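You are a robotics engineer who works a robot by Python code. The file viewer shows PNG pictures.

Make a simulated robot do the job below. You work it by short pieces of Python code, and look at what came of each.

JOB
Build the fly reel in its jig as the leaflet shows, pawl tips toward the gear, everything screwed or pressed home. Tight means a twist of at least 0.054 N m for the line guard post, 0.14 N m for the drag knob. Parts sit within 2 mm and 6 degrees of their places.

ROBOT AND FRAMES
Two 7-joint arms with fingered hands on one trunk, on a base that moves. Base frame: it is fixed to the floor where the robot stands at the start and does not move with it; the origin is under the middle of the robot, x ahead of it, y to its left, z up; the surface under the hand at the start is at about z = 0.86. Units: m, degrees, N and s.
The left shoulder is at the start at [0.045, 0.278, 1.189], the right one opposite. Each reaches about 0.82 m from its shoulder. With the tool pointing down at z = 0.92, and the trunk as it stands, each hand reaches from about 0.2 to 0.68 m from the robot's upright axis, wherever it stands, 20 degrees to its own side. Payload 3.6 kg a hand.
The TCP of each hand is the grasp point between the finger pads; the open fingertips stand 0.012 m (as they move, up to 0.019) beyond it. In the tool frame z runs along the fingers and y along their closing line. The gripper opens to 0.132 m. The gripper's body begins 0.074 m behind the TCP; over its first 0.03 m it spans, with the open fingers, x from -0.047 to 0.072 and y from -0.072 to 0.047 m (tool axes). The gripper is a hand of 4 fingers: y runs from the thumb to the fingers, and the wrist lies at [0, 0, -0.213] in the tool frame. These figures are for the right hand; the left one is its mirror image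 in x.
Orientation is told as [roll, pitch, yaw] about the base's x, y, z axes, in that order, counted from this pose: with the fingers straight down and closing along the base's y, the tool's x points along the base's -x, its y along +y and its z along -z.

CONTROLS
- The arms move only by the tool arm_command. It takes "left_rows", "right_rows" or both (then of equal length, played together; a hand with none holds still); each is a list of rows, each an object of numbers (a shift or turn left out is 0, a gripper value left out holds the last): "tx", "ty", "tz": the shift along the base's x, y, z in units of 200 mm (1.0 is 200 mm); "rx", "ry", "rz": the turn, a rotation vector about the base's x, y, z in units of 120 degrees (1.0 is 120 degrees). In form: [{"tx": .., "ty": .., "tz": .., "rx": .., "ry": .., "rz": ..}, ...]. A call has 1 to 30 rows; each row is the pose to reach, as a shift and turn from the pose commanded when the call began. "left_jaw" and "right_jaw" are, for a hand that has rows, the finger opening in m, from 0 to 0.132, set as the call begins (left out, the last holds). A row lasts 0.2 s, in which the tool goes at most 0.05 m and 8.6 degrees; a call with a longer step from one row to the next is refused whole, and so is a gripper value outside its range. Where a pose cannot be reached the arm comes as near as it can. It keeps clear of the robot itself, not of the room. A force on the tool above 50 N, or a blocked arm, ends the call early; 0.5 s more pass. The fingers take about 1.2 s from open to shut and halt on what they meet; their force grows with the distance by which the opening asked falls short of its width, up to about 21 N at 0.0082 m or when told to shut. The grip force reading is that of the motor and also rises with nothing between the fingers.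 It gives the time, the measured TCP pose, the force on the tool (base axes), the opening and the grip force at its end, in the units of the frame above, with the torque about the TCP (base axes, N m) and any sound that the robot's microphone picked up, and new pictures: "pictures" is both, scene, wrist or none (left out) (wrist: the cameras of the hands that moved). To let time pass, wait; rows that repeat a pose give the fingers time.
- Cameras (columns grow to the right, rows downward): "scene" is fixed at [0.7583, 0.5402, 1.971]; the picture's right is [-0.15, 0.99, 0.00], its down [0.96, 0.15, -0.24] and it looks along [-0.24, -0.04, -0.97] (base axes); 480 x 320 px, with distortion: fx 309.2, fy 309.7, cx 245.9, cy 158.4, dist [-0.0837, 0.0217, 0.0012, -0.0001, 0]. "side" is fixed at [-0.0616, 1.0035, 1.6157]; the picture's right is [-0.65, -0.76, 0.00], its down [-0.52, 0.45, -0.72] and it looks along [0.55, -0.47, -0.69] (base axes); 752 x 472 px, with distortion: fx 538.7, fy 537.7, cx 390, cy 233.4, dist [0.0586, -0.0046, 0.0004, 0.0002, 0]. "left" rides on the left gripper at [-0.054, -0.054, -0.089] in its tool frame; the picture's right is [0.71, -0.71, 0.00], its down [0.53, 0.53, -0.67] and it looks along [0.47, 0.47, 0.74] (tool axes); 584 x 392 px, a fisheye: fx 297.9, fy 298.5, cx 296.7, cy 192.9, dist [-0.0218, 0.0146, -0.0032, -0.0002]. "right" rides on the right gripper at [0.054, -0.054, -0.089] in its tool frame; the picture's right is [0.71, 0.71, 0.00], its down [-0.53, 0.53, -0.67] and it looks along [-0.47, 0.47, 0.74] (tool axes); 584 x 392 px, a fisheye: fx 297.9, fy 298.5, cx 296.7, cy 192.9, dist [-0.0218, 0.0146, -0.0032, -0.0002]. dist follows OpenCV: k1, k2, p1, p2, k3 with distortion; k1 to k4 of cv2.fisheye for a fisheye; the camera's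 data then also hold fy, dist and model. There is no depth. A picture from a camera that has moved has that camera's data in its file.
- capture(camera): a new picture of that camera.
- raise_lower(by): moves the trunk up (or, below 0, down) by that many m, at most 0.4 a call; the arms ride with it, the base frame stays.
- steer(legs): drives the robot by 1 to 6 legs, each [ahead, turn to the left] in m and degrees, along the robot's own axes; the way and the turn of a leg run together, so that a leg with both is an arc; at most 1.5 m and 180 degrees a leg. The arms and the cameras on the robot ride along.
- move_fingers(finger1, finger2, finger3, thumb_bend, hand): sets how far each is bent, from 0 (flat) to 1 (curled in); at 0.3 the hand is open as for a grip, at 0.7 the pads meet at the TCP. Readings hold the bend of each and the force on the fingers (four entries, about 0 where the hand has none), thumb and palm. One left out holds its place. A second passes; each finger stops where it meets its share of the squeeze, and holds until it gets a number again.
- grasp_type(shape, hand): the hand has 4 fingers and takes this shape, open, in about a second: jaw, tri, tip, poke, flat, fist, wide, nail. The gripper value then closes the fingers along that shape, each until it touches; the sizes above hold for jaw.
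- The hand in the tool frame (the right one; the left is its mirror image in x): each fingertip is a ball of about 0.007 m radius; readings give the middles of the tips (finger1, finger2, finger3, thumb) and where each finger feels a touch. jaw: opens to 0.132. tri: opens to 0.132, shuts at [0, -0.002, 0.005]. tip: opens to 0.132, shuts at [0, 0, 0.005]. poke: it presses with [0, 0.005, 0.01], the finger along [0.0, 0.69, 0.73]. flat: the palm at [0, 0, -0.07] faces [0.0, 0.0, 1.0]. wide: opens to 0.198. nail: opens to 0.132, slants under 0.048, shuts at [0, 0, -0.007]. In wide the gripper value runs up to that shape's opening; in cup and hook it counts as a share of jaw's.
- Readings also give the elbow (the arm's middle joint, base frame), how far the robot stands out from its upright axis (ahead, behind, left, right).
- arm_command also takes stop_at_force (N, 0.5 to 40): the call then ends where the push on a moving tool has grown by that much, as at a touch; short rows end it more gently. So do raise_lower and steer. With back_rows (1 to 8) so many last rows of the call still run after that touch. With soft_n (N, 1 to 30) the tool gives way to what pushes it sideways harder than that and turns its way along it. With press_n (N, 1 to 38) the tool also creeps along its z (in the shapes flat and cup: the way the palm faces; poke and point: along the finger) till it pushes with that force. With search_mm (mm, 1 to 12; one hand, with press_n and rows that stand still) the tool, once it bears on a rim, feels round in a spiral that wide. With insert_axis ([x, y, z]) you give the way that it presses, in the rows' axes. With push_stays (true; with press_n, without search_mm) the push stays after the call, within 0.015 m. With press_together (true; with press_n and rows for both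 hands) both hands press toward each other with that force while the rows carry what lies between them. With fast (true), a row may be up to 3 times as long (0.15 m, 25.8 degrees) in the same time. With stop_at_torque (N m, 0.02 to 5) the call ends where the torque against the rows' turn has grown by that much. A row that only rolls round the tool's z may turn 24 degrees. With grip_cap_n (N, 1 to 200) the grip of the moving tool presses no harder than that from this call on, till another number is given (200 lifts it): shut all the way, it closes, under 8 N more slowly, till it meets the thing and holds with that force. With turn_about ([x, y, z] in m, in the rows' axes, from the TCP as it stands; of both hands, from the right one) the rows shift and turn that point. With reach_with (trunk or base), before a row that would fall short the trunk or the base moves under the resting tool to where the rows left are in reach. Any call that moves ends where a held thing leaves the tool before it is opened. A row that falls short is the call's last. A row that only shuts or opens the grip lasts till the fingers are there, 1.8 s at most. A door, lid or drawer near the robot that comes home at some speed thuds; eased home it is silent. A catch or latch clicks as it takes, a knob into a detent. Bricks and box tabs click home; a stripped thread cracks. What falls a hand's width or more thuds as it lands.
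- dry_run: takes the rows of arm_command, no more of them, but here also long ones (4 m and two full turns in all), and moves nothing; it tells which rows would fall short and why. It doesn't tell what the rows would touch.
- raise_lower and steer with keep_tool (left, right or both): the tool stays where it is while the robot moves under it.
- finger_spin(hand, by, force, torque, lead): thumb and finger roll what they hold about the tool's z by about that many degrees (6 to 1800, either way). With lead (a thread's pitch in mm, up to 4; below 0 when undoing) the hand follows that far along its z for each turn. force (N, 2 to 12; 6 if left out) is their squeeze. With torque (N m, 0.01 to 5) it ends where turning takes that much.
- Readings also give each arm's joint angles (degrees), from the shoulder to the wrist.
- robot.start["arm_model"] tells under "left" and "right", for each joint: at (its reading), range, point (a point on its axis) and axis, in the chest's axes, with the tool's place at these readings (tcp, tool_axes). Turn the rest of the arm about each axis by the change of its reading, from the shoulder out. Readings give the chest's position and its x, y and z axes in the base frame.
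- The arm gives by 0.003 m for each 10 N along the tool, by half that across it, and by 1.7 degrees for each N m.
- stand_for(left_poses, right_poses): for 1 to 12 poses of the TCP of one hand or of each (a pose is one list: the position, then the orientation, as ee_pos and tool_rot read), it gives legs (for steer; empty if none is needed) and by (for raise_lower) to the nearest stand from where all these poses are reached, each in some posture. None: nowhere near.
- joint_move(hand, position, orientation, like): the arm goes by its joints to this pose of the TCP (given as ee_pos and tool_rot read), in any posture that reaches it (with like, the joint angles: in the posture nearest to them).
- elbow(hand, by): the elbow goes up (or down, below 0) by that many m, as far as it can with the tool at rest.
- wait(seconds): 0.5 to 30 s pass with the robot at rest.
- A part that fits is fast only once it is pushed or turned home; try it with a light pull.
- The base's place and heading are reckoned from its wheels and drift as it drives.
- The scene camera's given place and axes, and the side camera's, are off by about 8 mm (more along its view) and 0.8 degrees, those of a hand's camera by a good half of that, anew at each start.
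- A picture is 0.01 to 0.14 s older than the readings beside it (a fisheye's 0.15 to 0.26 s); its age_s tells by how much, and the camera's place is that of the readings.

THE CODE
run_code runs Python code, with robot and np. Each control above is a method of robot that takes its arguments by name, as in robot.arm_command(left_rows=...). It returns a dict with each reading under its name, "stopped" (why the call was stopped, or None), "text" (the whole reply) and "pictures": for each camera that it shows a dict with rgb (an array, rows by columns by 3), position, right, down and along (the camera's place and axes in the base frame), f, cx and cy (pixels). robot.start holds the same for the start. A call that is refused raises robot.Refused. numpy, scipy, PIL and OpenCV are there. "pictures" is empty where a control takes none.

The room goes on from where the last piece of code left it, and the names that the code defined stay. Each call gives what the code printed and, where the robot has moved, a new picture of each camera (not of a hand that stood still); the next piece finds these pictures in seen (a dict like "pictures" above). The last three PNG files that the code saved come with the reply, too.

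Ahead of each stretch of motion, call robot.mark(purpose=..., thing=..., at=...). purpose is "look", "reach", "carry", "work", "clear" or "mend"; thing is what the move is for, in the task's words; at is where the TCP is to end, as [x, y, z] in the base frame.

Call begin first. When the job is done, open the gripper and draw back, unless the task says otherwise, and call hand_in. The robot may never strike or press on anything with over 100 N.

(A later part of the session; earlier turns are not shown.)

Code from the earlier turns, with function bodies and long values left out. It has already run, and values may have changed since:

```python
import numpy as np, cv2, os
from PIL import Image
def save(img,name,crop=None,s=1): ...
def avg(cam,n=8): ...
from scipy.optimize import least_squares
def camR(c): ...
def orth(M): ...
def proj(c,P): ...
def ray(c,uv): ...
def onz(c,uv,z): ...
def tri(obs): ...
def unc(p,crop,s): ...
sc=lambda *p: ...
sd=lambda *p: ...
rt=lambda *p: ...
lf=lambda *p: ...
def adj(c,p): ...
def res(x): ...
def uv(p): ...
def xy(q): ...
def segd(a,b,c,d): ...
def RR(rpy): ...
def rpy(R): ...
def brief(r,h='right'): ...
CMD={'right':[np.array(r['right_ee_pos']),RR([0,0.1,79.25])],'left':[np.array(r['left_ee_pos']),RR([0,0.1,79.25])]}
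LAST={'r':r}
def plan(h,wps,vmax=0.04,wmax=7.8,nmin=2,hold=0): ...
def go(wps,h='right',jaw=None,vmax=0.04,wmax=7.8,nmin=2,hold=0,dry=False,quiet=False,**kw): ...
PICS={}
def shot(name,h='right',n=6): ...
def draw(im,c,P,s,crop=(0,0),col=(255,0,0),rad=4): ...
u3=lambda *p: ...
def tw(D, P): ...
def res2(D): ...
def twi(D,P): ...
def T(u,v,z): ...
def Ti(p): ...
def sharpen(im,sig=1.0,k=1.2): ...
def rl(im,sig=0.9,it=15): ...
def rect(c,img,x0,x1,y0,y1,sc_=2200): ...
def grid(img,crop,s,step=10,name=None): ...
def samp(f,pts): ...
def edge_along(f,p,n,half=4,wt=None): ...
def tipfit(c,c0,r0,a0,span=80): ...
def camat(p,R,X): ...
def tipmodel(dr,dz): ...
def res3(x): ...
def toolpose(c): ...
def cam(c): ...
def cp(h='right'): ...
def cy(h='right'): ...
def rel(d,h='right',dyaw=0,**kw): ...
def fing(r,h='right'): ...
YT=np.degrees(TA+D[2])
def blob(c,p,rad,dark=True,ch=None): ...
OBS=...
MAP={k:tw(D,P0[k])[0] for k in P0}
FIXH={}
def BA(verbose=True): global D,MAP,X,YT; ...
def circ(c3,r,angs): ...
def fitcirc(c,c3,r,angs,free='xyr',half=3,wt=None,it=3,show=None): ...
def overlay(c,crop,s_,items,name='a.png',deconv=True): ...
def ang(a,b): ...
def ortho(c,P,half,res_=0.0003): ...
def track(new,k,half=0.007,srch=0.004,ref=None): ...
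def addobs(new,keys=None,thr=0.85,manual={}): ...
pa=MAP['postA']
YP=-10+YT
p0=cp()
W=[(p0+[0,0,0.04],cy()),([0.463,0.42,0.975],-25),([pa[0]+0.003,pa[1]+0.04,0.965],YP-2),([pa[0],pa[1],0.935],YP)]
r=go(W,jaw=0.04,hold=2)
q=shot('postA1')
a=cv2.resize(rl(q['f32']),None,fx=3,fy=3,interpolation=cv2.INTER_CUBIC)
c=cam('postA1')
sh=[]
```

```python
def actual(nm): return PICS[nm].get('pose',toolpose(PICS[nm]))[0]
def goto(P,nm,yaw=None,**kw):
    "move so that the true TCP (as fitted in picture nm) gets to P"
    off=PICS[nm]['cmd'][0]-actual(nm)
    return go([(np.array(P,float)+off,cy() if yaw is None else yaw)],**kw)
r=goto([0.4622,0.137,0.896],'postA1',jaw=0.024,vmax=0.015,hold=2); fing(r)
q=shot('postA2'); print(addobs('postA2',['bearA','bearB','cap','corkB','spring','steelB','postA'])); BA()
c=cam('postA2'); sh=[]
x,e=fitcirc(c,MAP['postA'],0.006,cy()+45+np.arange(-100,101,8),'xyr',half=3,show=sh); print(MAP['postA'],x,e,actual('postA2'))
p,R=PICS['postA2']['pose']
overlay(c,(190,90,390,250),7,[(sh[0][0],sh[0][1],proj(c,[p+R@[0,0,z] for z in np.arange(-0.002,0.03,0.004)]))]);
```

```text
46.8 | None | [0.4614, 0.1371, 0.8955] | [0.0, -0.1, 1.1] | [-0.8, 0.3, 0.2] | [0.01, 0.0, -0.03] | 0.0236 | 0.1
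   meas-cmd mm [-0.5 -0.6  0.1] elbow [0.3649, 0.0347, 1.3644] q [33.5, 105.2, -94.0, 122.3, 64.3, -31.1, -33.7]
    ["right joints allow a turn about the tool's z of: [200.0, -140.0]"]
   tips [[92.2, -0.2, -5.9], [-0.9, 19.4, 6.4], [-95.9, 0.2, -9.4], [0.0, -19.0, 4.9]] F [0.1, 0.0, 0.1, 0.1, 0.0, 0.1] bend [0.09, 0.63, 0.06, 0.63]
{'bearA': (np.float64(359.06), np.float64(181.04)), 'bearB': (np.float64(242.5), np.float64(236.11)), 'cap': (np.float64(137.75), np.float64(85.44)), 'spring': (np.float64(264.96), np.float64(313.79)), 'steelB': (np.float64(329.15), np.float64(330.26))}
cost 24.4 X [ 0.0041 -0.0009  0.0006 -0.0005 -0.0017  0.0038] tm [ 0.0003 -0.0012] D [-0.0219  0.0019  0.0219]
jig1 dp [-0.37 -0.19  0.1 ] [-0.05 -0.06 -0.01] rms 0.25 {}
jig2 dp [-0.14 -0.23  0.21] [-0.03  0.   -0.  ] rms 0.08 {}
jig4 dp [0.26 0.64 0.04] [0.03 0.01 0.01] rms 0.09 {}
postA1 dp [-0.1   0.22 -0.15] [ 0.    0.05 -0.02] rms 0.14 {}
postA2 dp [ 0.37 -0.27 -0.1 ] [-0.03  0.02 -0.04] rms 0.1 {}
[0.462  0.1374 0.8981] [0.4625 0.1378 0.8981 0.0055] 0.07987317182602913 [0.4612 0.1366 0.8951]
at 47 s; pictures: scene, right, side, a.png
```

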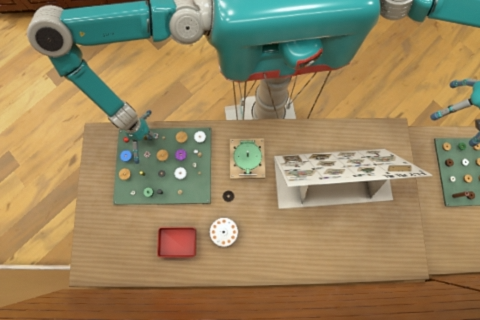

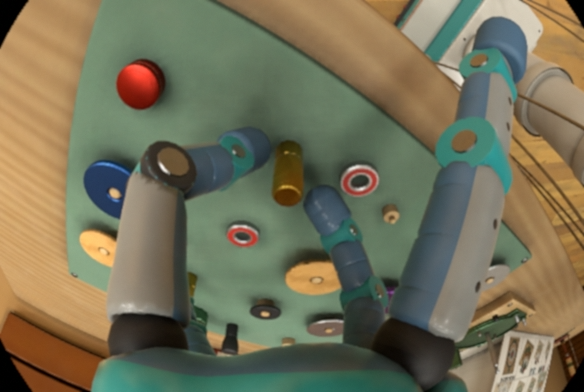

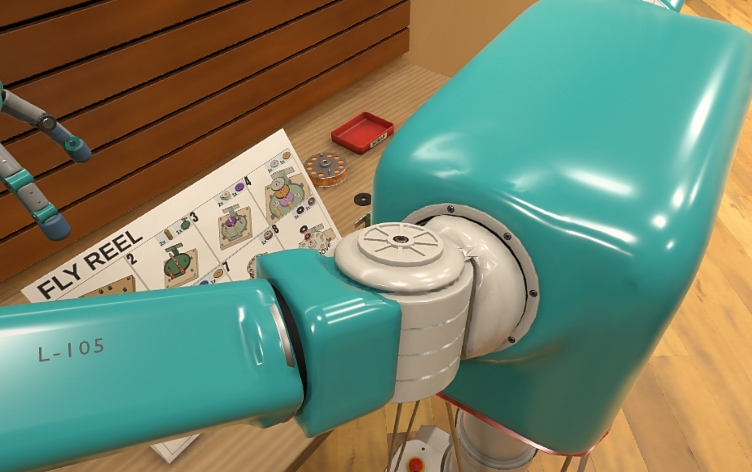

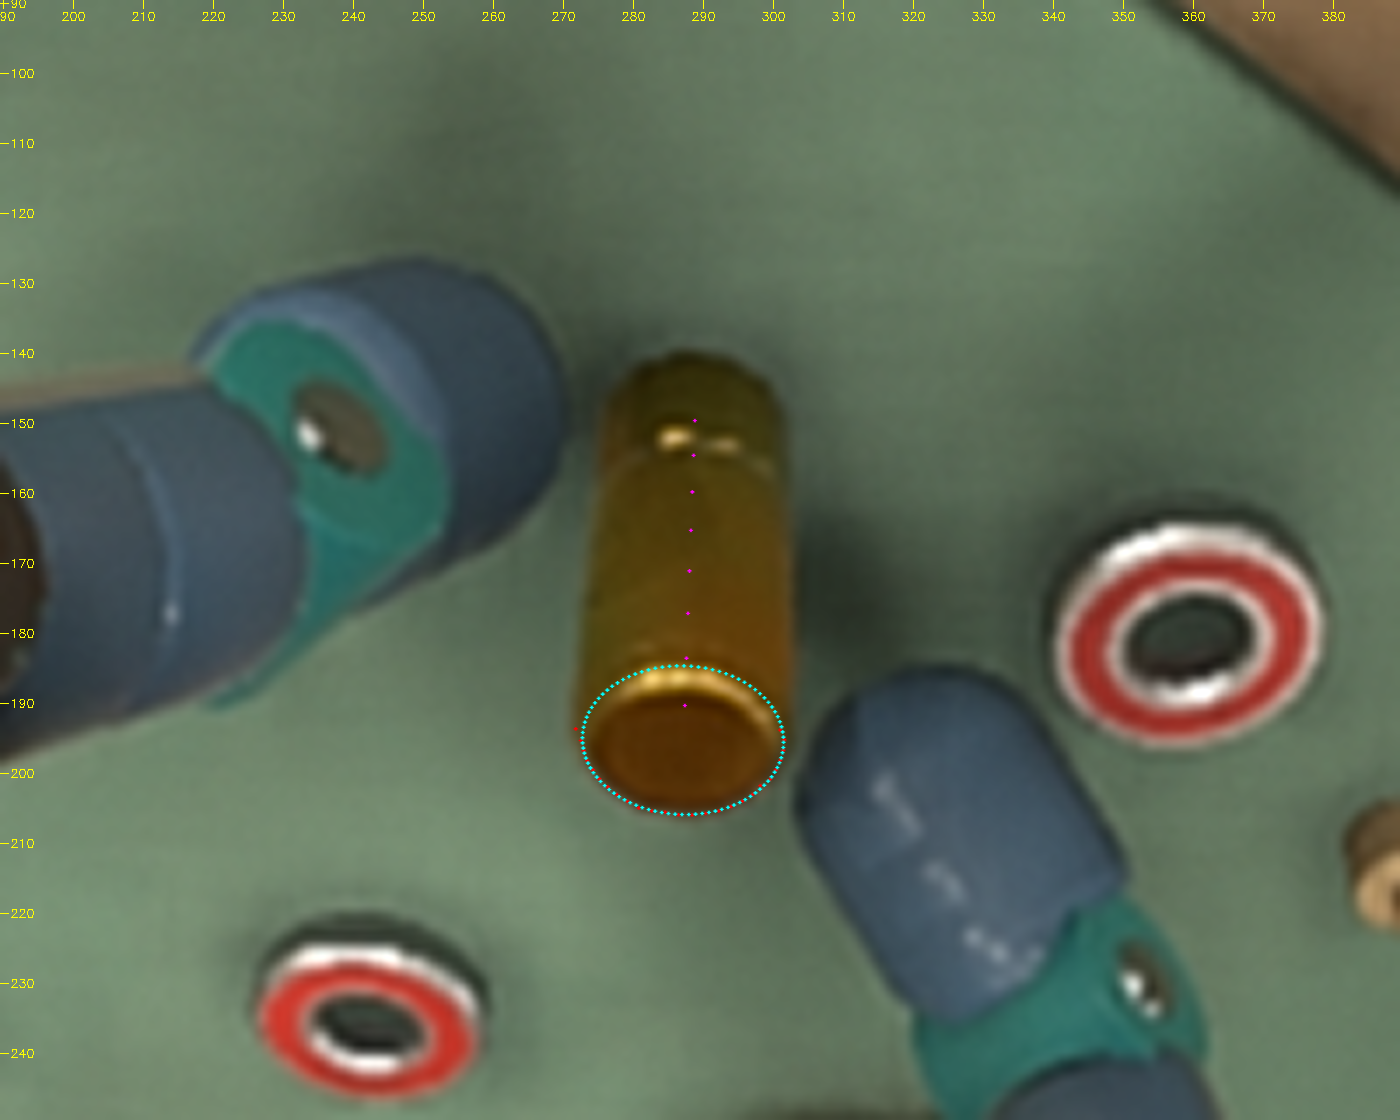

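```python
r=rel([0.0008,0.0008,0],jaw=0.0,hold=4,grip_cap_n=12); fing(r); print(r.get('right_touch'))
q=shot('postA3'); addobs('postA3',['bearA','bearB','cap','corkB','spring','steelB']); c=cam('postA3')
overlay(c,(190,90,390,250),6,[]);
```

```text
48.6 | None | [0.462, 0.1367, 0.8935] | [0.0, -0.1, 1.1] | [-0.4, 0.0, -0.1] | [0.03, 0.01, 0.03] | 0.0084 | 12.2
   meas-cmd mm [-0.7 -1.8 -1.9] elbow [0.3632, 0.0325, 1.3635] q [33.6, 105.1, -93.9, 122.3, 64.4, -31.2, -33.7]
    ["right joints allow a turn about the tool's z of: [200.0, -140.0]"]
   tips [[85.1, -0.2, -0.1], [0.0, 9.4, 5.3], [-81.2, -0.1, 0.6], [-0.4, -10.7, 4.8]] F [0.0, 11.0, 0.0, 0.0, 11.1, 0.0] bend [0.17, 0.69, 0.21, 0.67]
[None, [-0.0003, 0.0062, 0.0043], None, [-0.0001, -0.0072, 0.0049]]
at 49 s; pictures: scene, right, side, a.png
```

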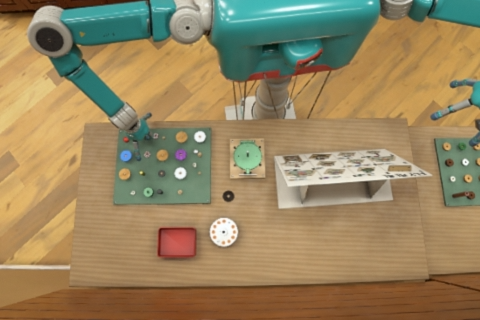

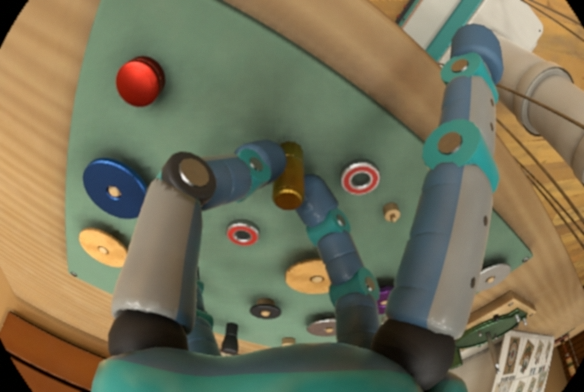

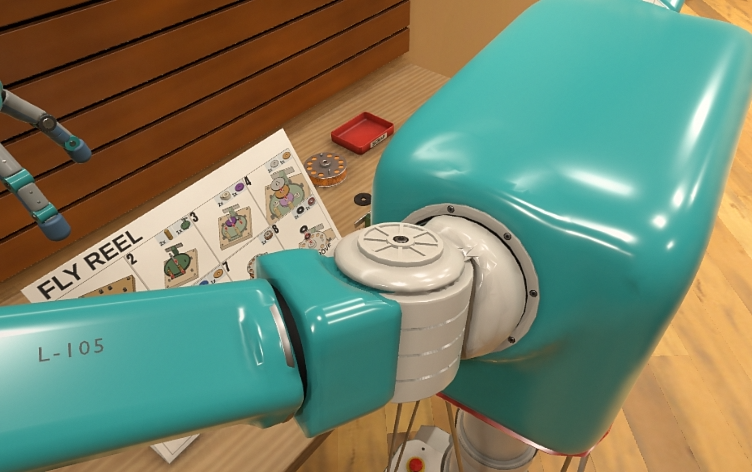

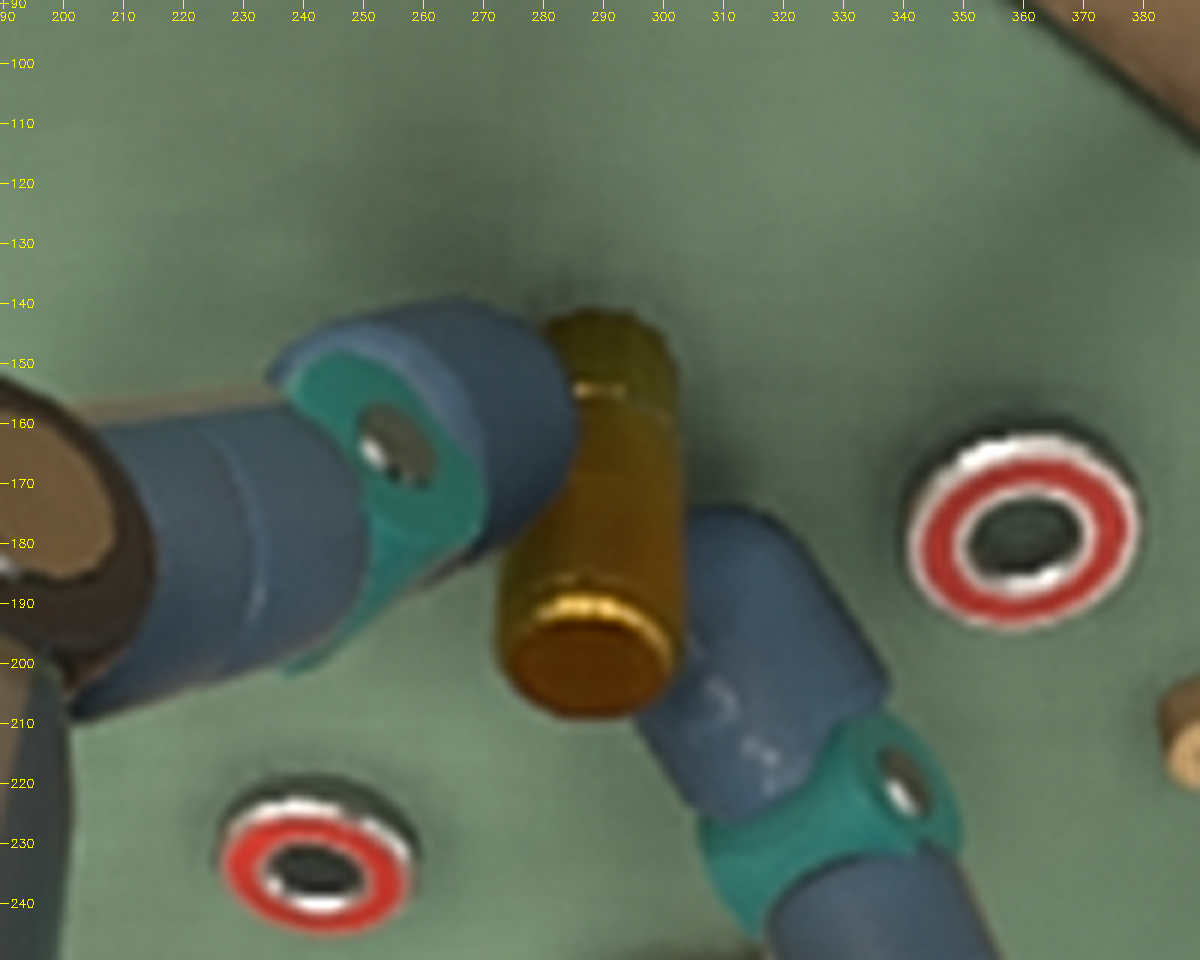

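```python
sr=MAP['studR']; robot.mark(purpose='carry',thing='line guard post',at=[sr[0],sr[1],0.912])
p0=cp()
W=[(p0+[0,0,0.025],cy()),(p0+[-0.005,0.05,0.05],cy()),([sr[0]+0.003,sr[1]-0.05,0.95],cy()),([sr[0],sr[1],0.922],cy())]
r=go(W,hold=2); fing(r)
q=shot('pA4'); c=cam(q)
a=cv2.resize(rl(q['f32']),None,fx=3,fy=3,interpolation=cv2.INTER_CUBIC)
draw(a,c,[MAP[k] for k in MAP],3); Image.fromarray(a[:1000,300:1500]).save('a.png')
```

```text
52.8 | None | [0.4179, 0.4899, 0.9213] | [0.0, -0.1, 1.1] | [-0.2, 0.3, 0.5] | [0.01, 0.01, -0.01] | 0.0083 | 11.9
   meas-cmd mm [-0.6 -1.8 -0.7] elbow [0.4236, 0.208, 1.0693] q [23.6, 37.2, -54.7, 132.8, 42.4, -107.7, 4.2]
    ["right joints allow a turn about the tool's z of: [170.0, -260.0]"]
   tips [[85.1, -0.2, -0.1], [0.0, 9.4, 5.3], [-75.2, -0.1, 3.8], [0.5, -10.1, 4.9]] F [0.0, 10.6, 0.0, 0.0, 10.6, 0.0] bend [0.17, 0.69, 0.27, 0.67]
at 53 s; pictures: scene, right, side, a.png
```

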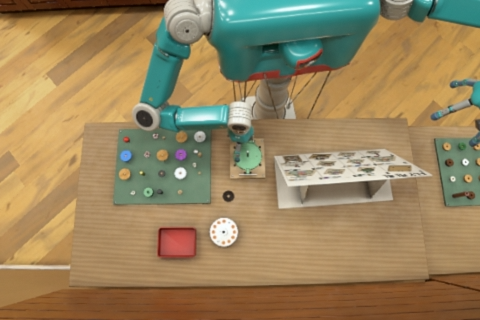

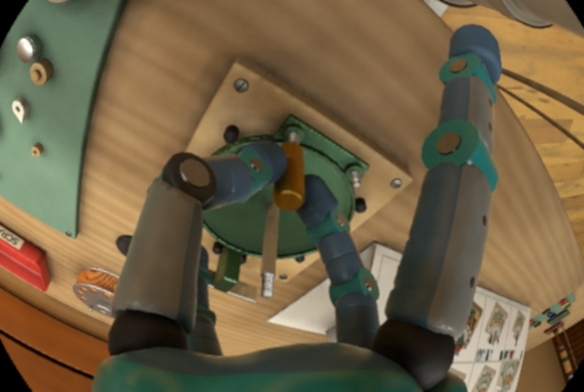

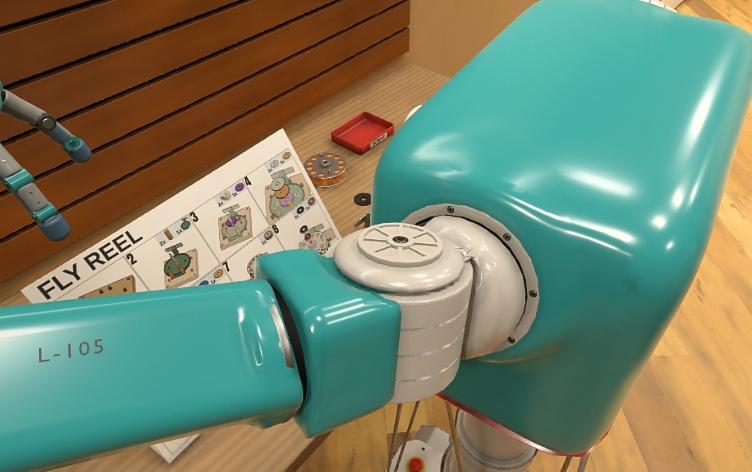

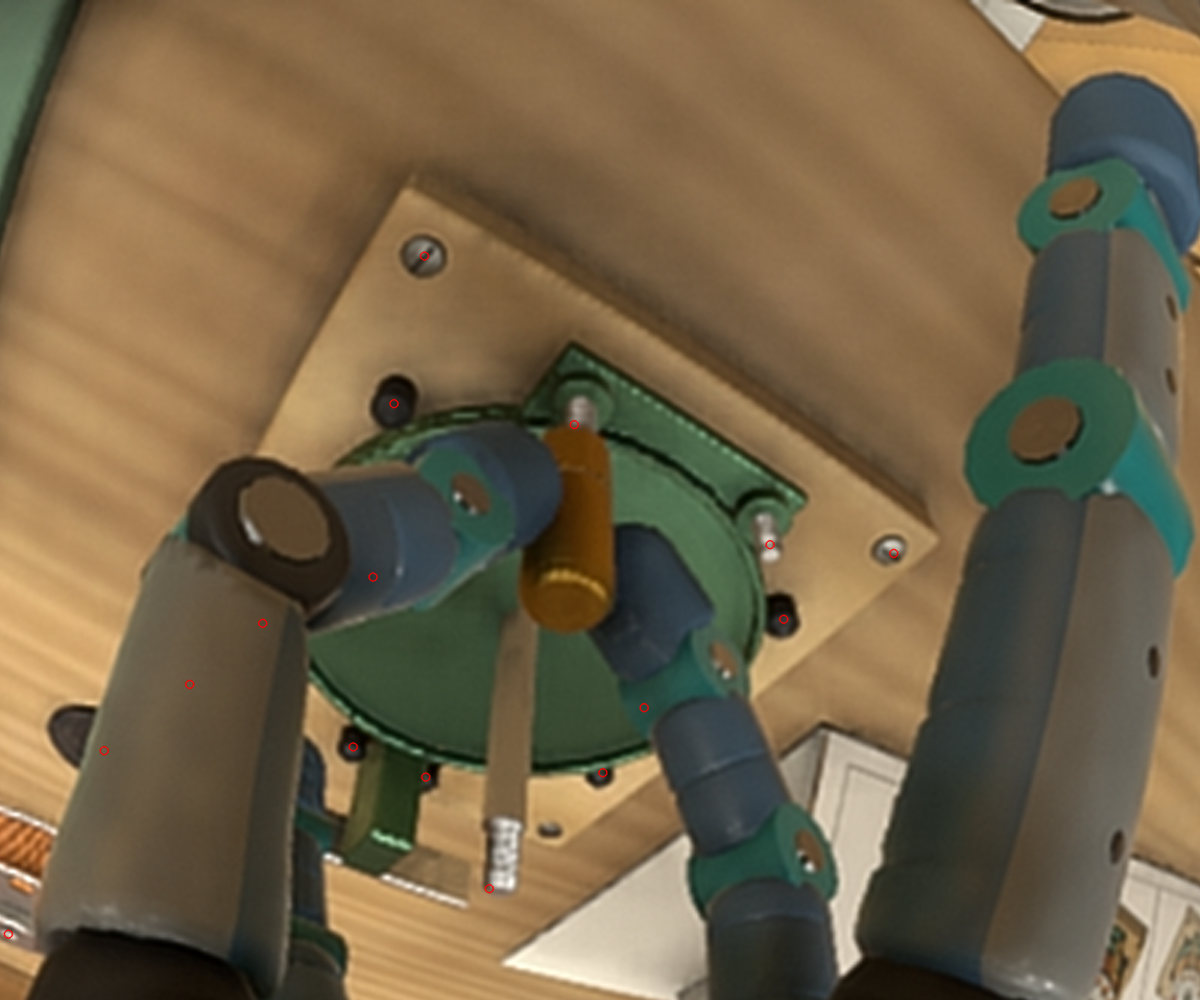

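```python
dq=rl(q['f32']); grid(dq,(220,70,410,220),9,name='a.png'); grid(dq,(200,220,330,310),9,name='b.png'); grid(dq,(0,20,100,250),5,name='c.png');
```

```text
at 53 s; pictures: a.png, b.png, c.png
```

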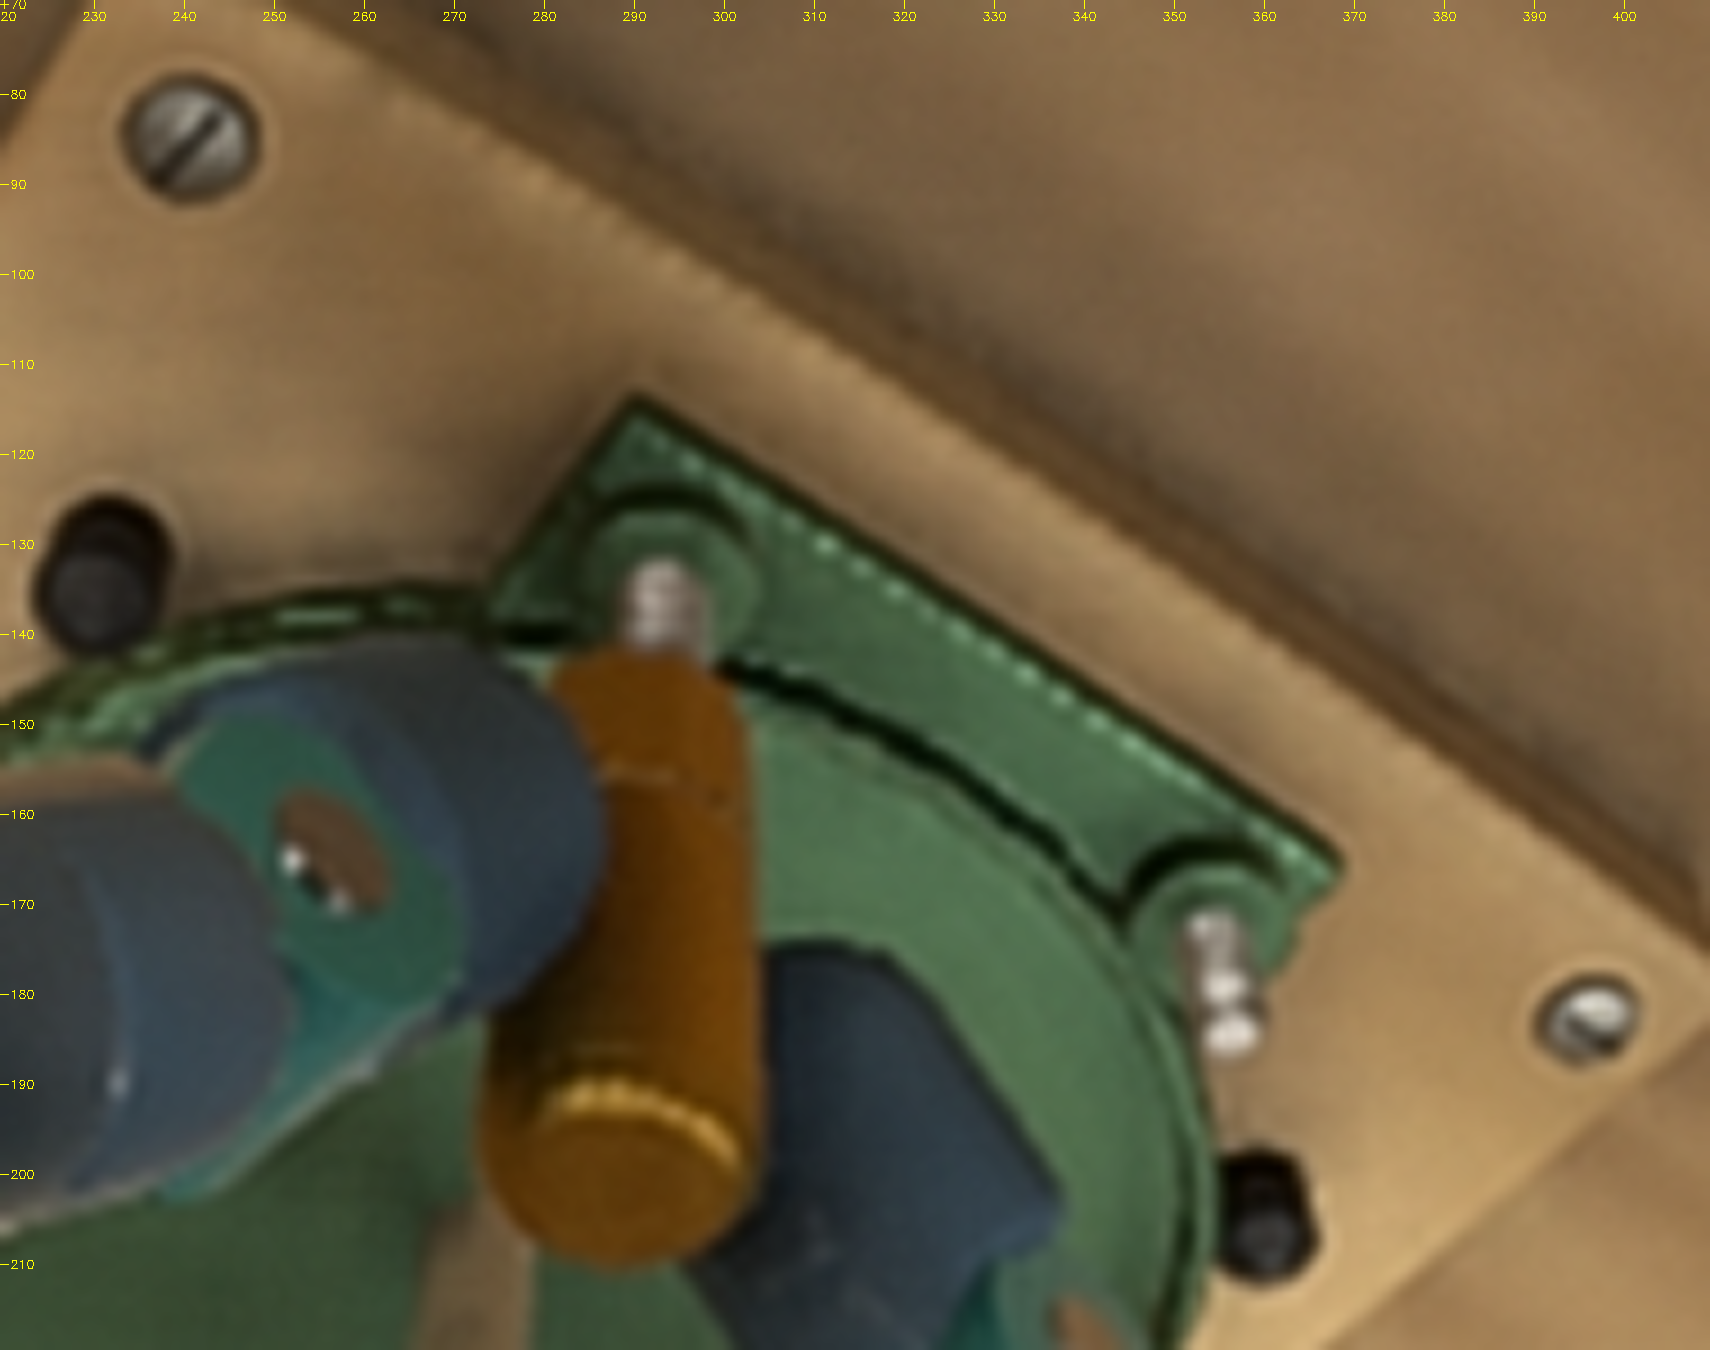

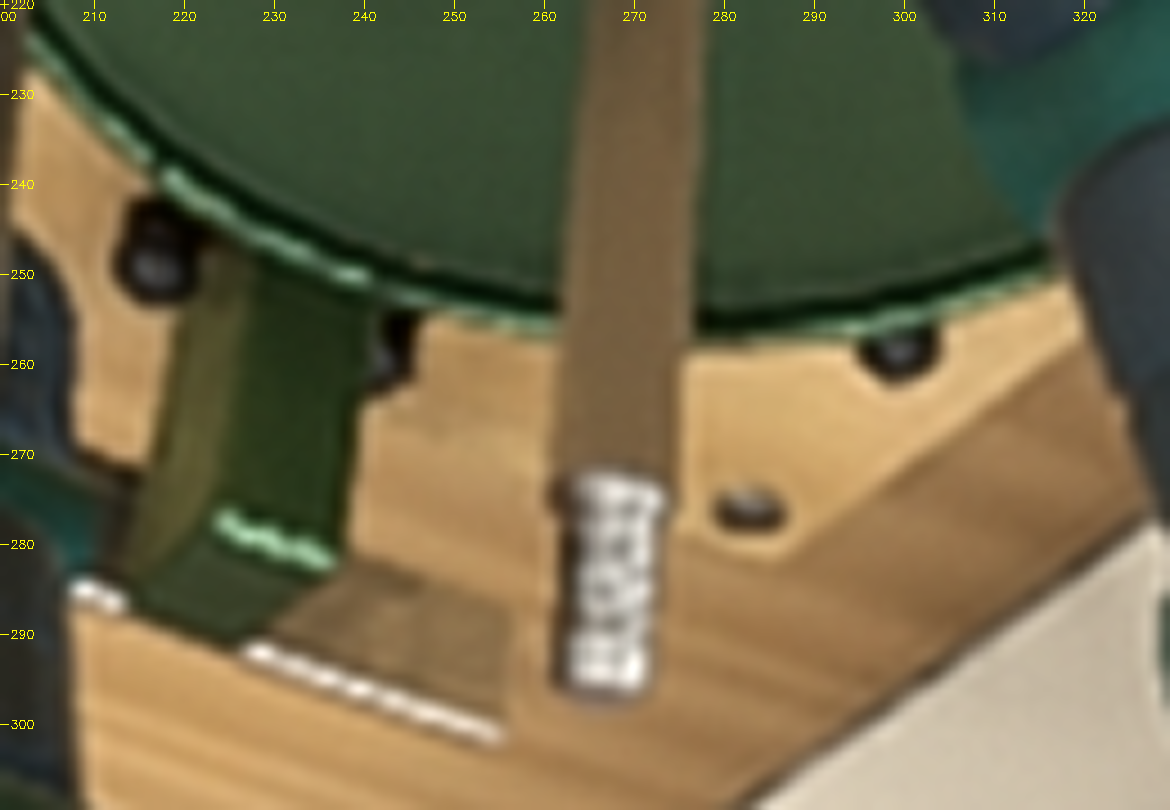

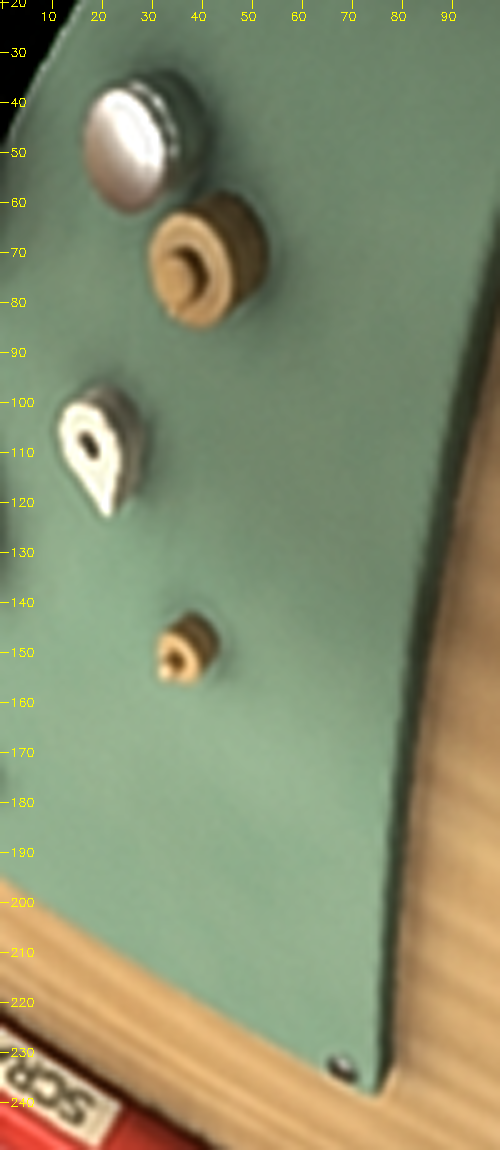

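```python
OBS['jig4'].update({'bossR':(238.3,29.3),'bossL':(337.2,27.2)})
OBS['pA4']={'jscrNR':(240.8,84.9),'jscrNL':(395.9,182.7),'pinNR':(230.9,133.4),'pinNL':(359.8,204.6),'studL':(356.2,184.4),'spin':(266.7,296.5),'bossR':(293.5,134.7),'bossL':(354.3,173.3),'pinS1':(217.2,247.3),'pawlA':(17.6,108.3),'weight':(24.8,49.3),'matscrew_FL':(67.8,233.2)}
for k in ['studR','studL','ppR','ppL','spin','jscrFR']: FIXH[k]=(FIXH[k][0],0.02)
BA()
for k in ['studR','studL','bossR','bossL','ppR','ppL','spin','jscrNR','jscrNL']: print(k,MAP[k])
def cylfit(c,cen,zt,zb,r,show=None,nearb=True,sides=(1,-1),zs=None):
    "vertical cylinder: silhouette sides + far arc of top + near arc of bottom; fits x,y,r for the given heights"
    x=np.r_[cen[:2],r]
    def model(x):
        cd=ang(c['position'],x); d=np.linalg.norm(x[:2]-c['position'][:2]); al=90+np.degrees(np.arcsin(x[2]/d)); P=[];Q=[]
        for sg in sides:
            for z in (np.linspace(zb+0.002,zt-0.002,8) if zs is None else zs):
                P.append(circ([x[0],x[1],z],x[2],np.array([cd+sg*al]))[0]); Q.append(P[-1]+[0,0,0.0002])
        for a in np.arange(-60,61,15): P.append(circ([x[0],x[1],zt],x[2]-0.0005,np.array([cd+a]))[0]); Q.append(circ([x[0],x[1],zt],x[2]-0.0005,np.array([cd+a+1]))[0])
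        if nearb:
            for a in np.arange(-45,46,15): P.append(circ([x[0],x[1],zb],x[2],np.array([cd+180+a]))[0]); Q.append(circ([x[0],x[1],zb],x[2],np.array([cd+181+a]))[0])
        p=proj(c,P); t=proj(c,Q)-p; t/=np.linalg.norm(t,axis=1)[:,None]; return p,np.c_[t[:,1],-t[:,0]]
    for it in range(3):
        p,n=model(x); e=np.array([edge_along(c['f32'],a,b,3 if it==0 else 2)[0] for a,b in zip(p,n)])
        o=least_squares(lambda y:((model(y)[0]-e)*n).sum(1),x,loss='cauchy',f_scale=0.3,x_scale=0.001); x=o.x
    if show is not None: show.append((e,model(x)[0]))
    return x,np.round(o.cost,2)
for nm in ['postA1','postA2','postA3']:
    for zb in (0.866,0.867,0.868): print(nm,zb,cylfit(cam(nm),MAP['postA'],0.898,zb,0.006),actual(nm))
p=actual('pA4'); sh=[]
for dz in (0.003,0.004,0.005,0.006,0.007): 
    x,e=cylfit(cam('pA4'),p,p[2]+dz,p[2]+dz-0.031,0.006,sh); print(dz,x,x[:2]-p[:2],e)
print(p); overlay(cam('pA4'),(250,120,330,220),9,sh[2:3]);
```

```text
cost 29.8 X [ 0.0041 -0.001   0.0005 -0.0016 -0.0017  0.004 ] tm [ 0.0003 -0.0012] D [-0.022   0.0017  0.0217]
jig1 dp [-0.25 -0.15  0.02] [-0.05 -0.07  0.01] rms 0.25 {}
jig2 dp [-0.01 -0.16  0.06] [-0.03 -0.01  0.01] rms 0.09 {}
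jig4 dp [ 0.45  0.75 -0.27] [-0.   -0.02  0.01] rms 0.13 {}
postA1 dp [-0.1   0.08 -0.24] [-0.    0.05 -0.02] rms 0.14 {}
postA2 dp [ 0.38 -0.39 -0.26] [-0.03  0.02 -0.04] rms 0.11 {}
postA3 dp [0.05 0.33 0.18] [-0.02  0.02  0.01] rms 0.09 {}
pA4 dp [-0.52 -0.22  1.42] [ 0.05  0.03 -0.06] rms 0.17 {}
studR [0.4176 0.4927 0.8904]
studL [0.4102 0.5337 0.8904]
bossR [0.4177 0.4929 0.8798]
bossL [0.4099 0.5337 0.8811]
ppR [0.4715 0.4898 0.883 ]
ppL [0.4598 0.5548 0.883 ]
spin [0.4652 0.5225 0.9402]
jscrNR [0.4184 0.4568 0.873 ]
jscrNL [0.3979 0.5643 0.873 ]
postA1 0.866 (array([0.4626, 0.1375, 0.006 ]), np.float64(0.88)) [0.4629 0.136  0.9355]
postA1 0.867 (array([0.4624, 0.1374, 0.0061]), np.float64(0.46)) [0.4629 0.136  0.9355]
postA1 0.868 (array([0.4622, 0.1373, 0.0062]), np.float64(0.55)) [0.4629 0.136  0.9355]
postA2 0.866 (array([0.4625, 0.1377, 0.0061]), np.float64(1.63)) [0.4612 0.1365 0.8949]
postA2 0.867 (array([0.4627, 0.1377, 0.006 ]), np.float64(0.93)) [0.4612 0.1365 0.8949]
postA2 0.868 (array([0.4624, 0.1376, 0.0062]), np.float64(0.54)) [0.4612 0.1365 0.8949]
postA3 0.866 (array([0.4621, 0.1373, 0.006 ]), np.float64(2.31)) [0.4623 0.1371 0.8948]
postA3 0.867 (array([0.4641, 0.1393, 0.0062]), np.float64(0.73)) [0.4623 0.1371 0.8948]
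postA3 0.868 (array([0.4641, 0.1389, 0.0065]), np.float64(1.49)) [0.4623 0.1371 0.8948]
0.003 [0.4178 0.4898 0.0068] [0.0005 0.0001] 2.4
0.004 [0.419  0.4917 0.0064] [0.0016 0.002 ] 1.55
0.005 [0.4185 0.4913 0.0063] [0.0011 0.0016] 1.3
0.006 [0.4179 0.4908 0.0061] [0.0005 0.0012] 1.29
0.007 [0.4172 0.4903 0.006 ] [-0.0002  0.0006] 1.2
[0.4174 0.4897 0.923 ]
at 53 s; pictures: a.png
```

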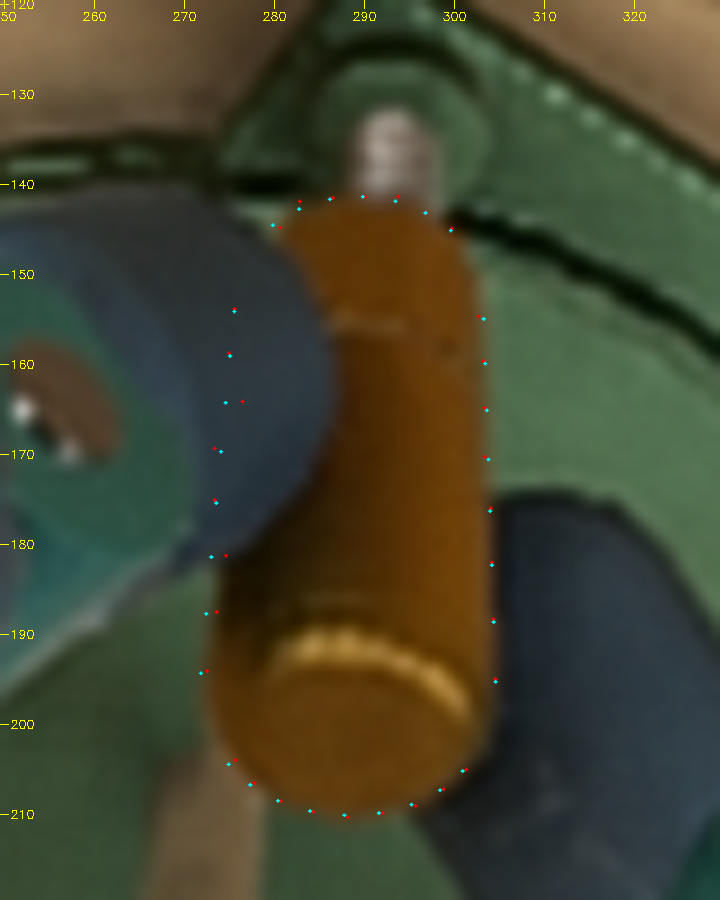

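```python
off=PICS['pA4']['cmd'][0]-actual('pA4'); print(off)
tg=np.array([0.4179,0.4924,0.918])+off
r=go([(tg,cy()),(tg+[0,0,-0.011],cy())],vmax=0.002,stop_at_force=2.5); fing(r)
print('cmd target',tg)
q=shot('pA5'); print(addobs('pA5',['jscrNR','jscrNL','pinNR','pinNL','studL','bossL','pinS1','pawlA','matscrew_FL']))
grid(rl(q['f32']),(220,70,410,230),7,name='a.png');
```

```text
[ 0.0012  0.002  -0.001 ]
55.3 | stopped in row 10 (right hand): the force on the tool changed by as much as was asked; the commanded pose now lies on the row's line, as far along as the tool got | [0.4185, 0.4933, 0.9069] | [0.0, -0.1, 1.1] | [-1.0, -0.8, -0.5] | [0.04, -0.01, 0.01] | 0.0084 | 12.4
   meas-cmd mm [-0.6 -1.1  0.9] elbow [0.4437, 0.2059, 1.0884] q [28.2, 40.0, -61.4, 130.7, 43.9, -101.2, 7.9]
    ["right joints allow a turn about the tool's z of: [180.0, -260.0]", "stopped in row 10 (right hand): the force on the tool changed by as much as was asked; the commanded pose now lies on the row's line, as far along as the tool got"]
   tips [[85.1, -0.2, -0.1], [0.0, 9.4, 5.3], [-75.2, -0.1, 3.8], [0.5, -10.1, 4.9]] F [0.0, 10.3, 0.0, 0.0, 11.6, 0.1] bend [0.17, 0.69, 0.27, 0.67]
cmd target [0.4191 0.4944 0.917 ]
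{'jscrNR': (np.float64(234.08), np.float64(92.17)), 'jscrNL': (np.float64(402.19), np.float64(196.04)), 'pinNR': (np.float64(223.72), np.float64(144.23)), 'pinNL': (np.float64(363.29), np.float64(219.18)), 'studL': (np.float64(358.82), np.float64(200.41)), 'bossL': (np.float64(356.97), np.float64(188.02)), 'matscrew_FL': (np.float64(59.78), np.float64(243.38))}
at 55 s; pictures: scene, right, side, a.png
```

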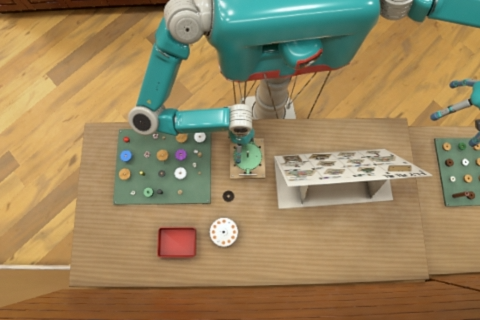

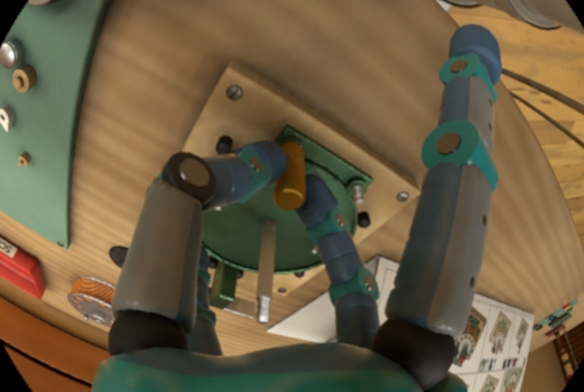

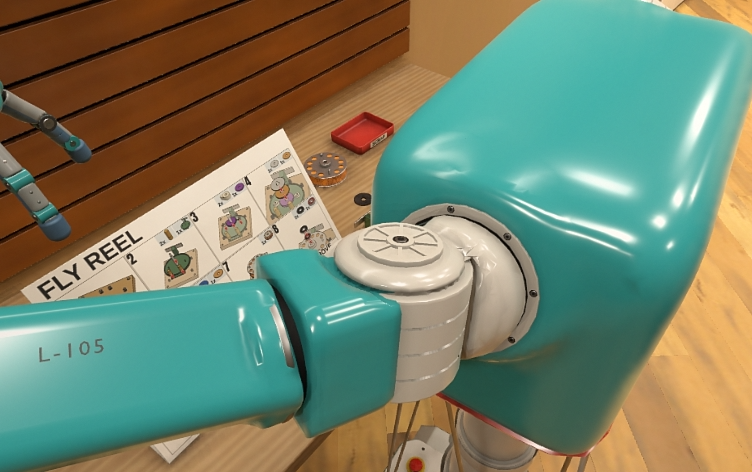

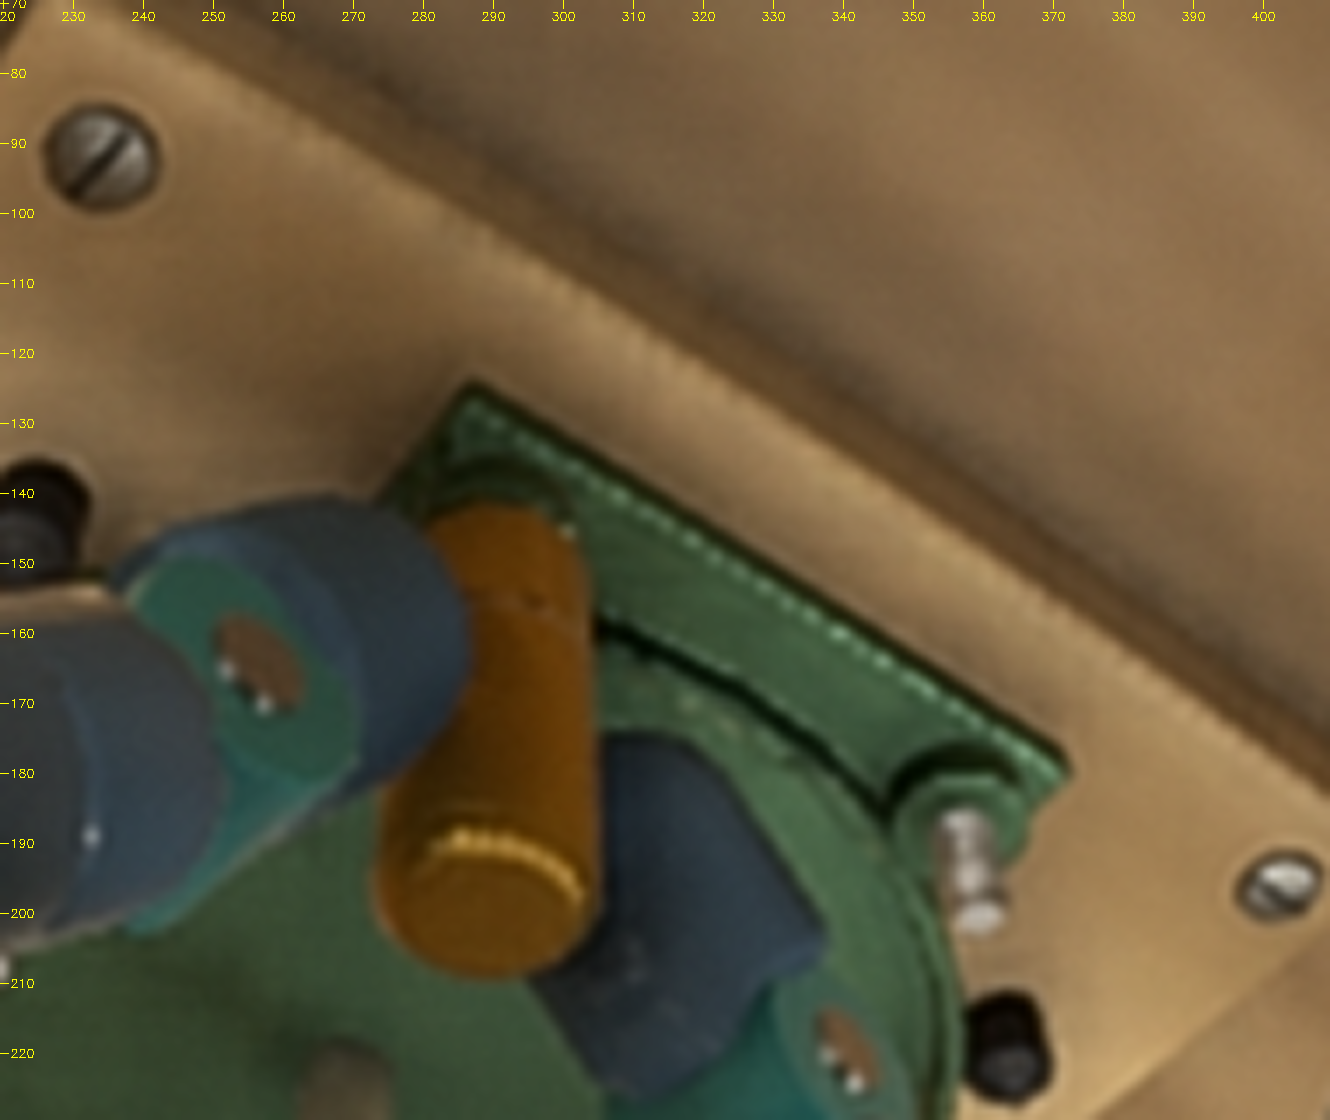

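```python
BA(False); print(actual('pA5'),PICS['pA5']['ee'])
def topz(nm,P,r_,z0,half=3,span=70):
    c=cam(nm); cd=ang(c['position'],P); sh=[]
    x,e=fitcirc(c,np.r_[P[:2],z0],r_,cd+np.arange(-span,span+1,7),'z',half=half,show=sh); return x[2],e,sh
print('post top',topz('pA5',MAP['bossR'],0.0055,0.9145)[:2])
robot.mark(purpose='work',thing='line guard post',at=(cp()-[0,0,0.003]).tolist())
r=robot.finger_spin(hand='right',by=1440,force=9,torque=0.08,lead=0.8); LAST['r']=r
print('\n'.join(l for l in r['text'].split('\n') if not l.startswith('left')))
```

```text
[0.4185 0.492  0.9079] [0.4185 0.4933 0.9069]
post top (np.float64(0.9148624724346562), np.float64(0.4713291581624874))
time: 93.1
right_ee_pos: [0.4157, 0.4926, 0.9038]
right_tool_rot: [0.3, -0.1, 38.3]
right_contact_force: [-0.4, 0.4, 0.7]
right_mean force: [0.41, 0.73, 0.64]
right_ft_torque: [0.0, -0.02, 0.03]
right_finger_gap: 0.0145
right_finger_force: 0.0
right_shape: tip
right_bend: [0.27, 0.66, 0.27, 0.65]
right_finger forces: [0.0, 0.0, 1.0, 0.0, 0.1, 0.0]
right_fingertips: [[0.0766, -0.0003, 0.0034], [0.0001, 0.0132, 0.0057], [-0.0764, 0.0001, 0.004], [0.0, -0.014, 0.0045]]
right_touch: [-, -, [-0.0564, -0.0055, -0.0358], -]
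right_joint angles: [52.0, 46.5, -86.9, 131.0, 52.0, -81.9, -11.9]
right_elbow: [0.522, 0.2289, 1.1782]
trunk travel left (down, up): [-0.575, 0.1]
robot x, y, heading: [0.1293, 0.5741, 18.3]
stands out: [0.464, 0.255, 0.6, 0.521]
chest position: [0.1298, 0.5765, 1.2985]
chest axes: [[0.9488, 0.3159, -0.0032], [-0.3159, 0.9488, -0.0001], [0.003, 0.0011, 1.0]]
fingers rolled: 340.0
strokes: 6
stopped: the twist at the wrist rose to the torque asked for
at 93 s; pictures: scene, right, side
```

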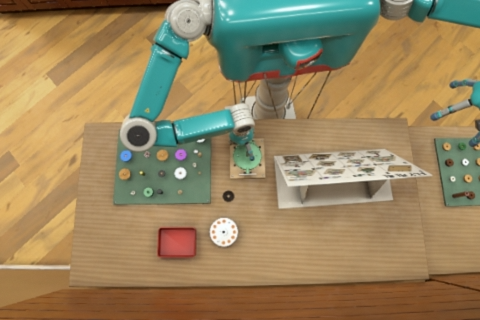

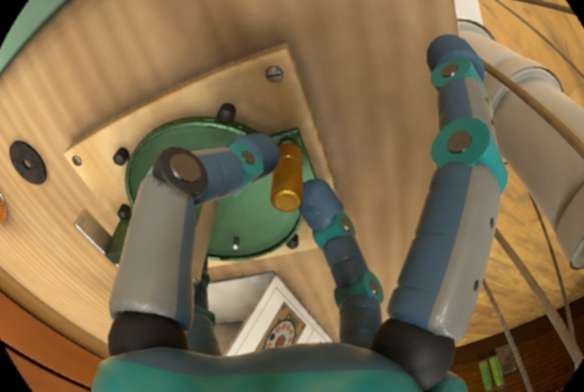

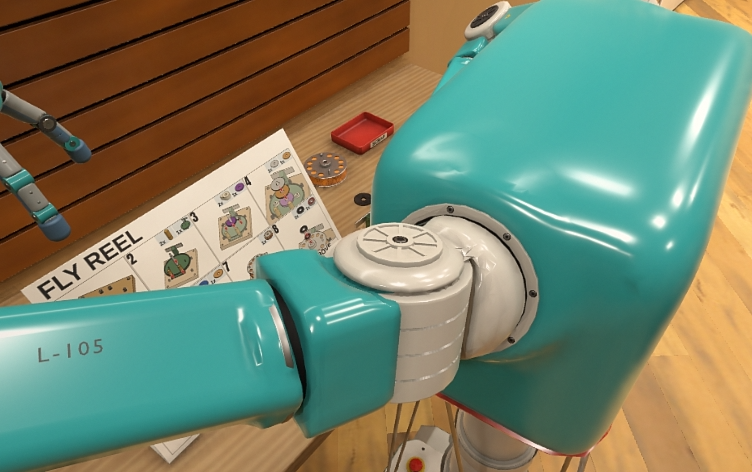

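```python
CMD['right']=[np.array(r['right_ee_pos']),RR([0,0,38.3])]; CMD['rightyaw']=38.3
q=shot('pA6'); print(addobs('pA6',['jscrNR','jscrNL','pinNR','pinNL','jscrFR','pinFR','blackw','ppL']))
c=cam(q); overlay(c,(60,30,350,270),6,[(proj(c,[MAP[k] for k in MAP]),)]);
grid(rl(q['f32']),(250,110,330,220),11,name='b.png');
```

```text
{'jscrNR': (np.float64(273.35), np.float64(74.17)), 'pinNR': (np.float64(225.44), np.float64(110.83)), 'pinNL': (np.float64(292.93), np.float64(241.6)), 'jscrFR': (np.float64(76.86), np.float64(160.37)), 'blackw': (np.float64(27.65), np.float64(163.05))}
at 93 s; pictures: a.png, b.png
```

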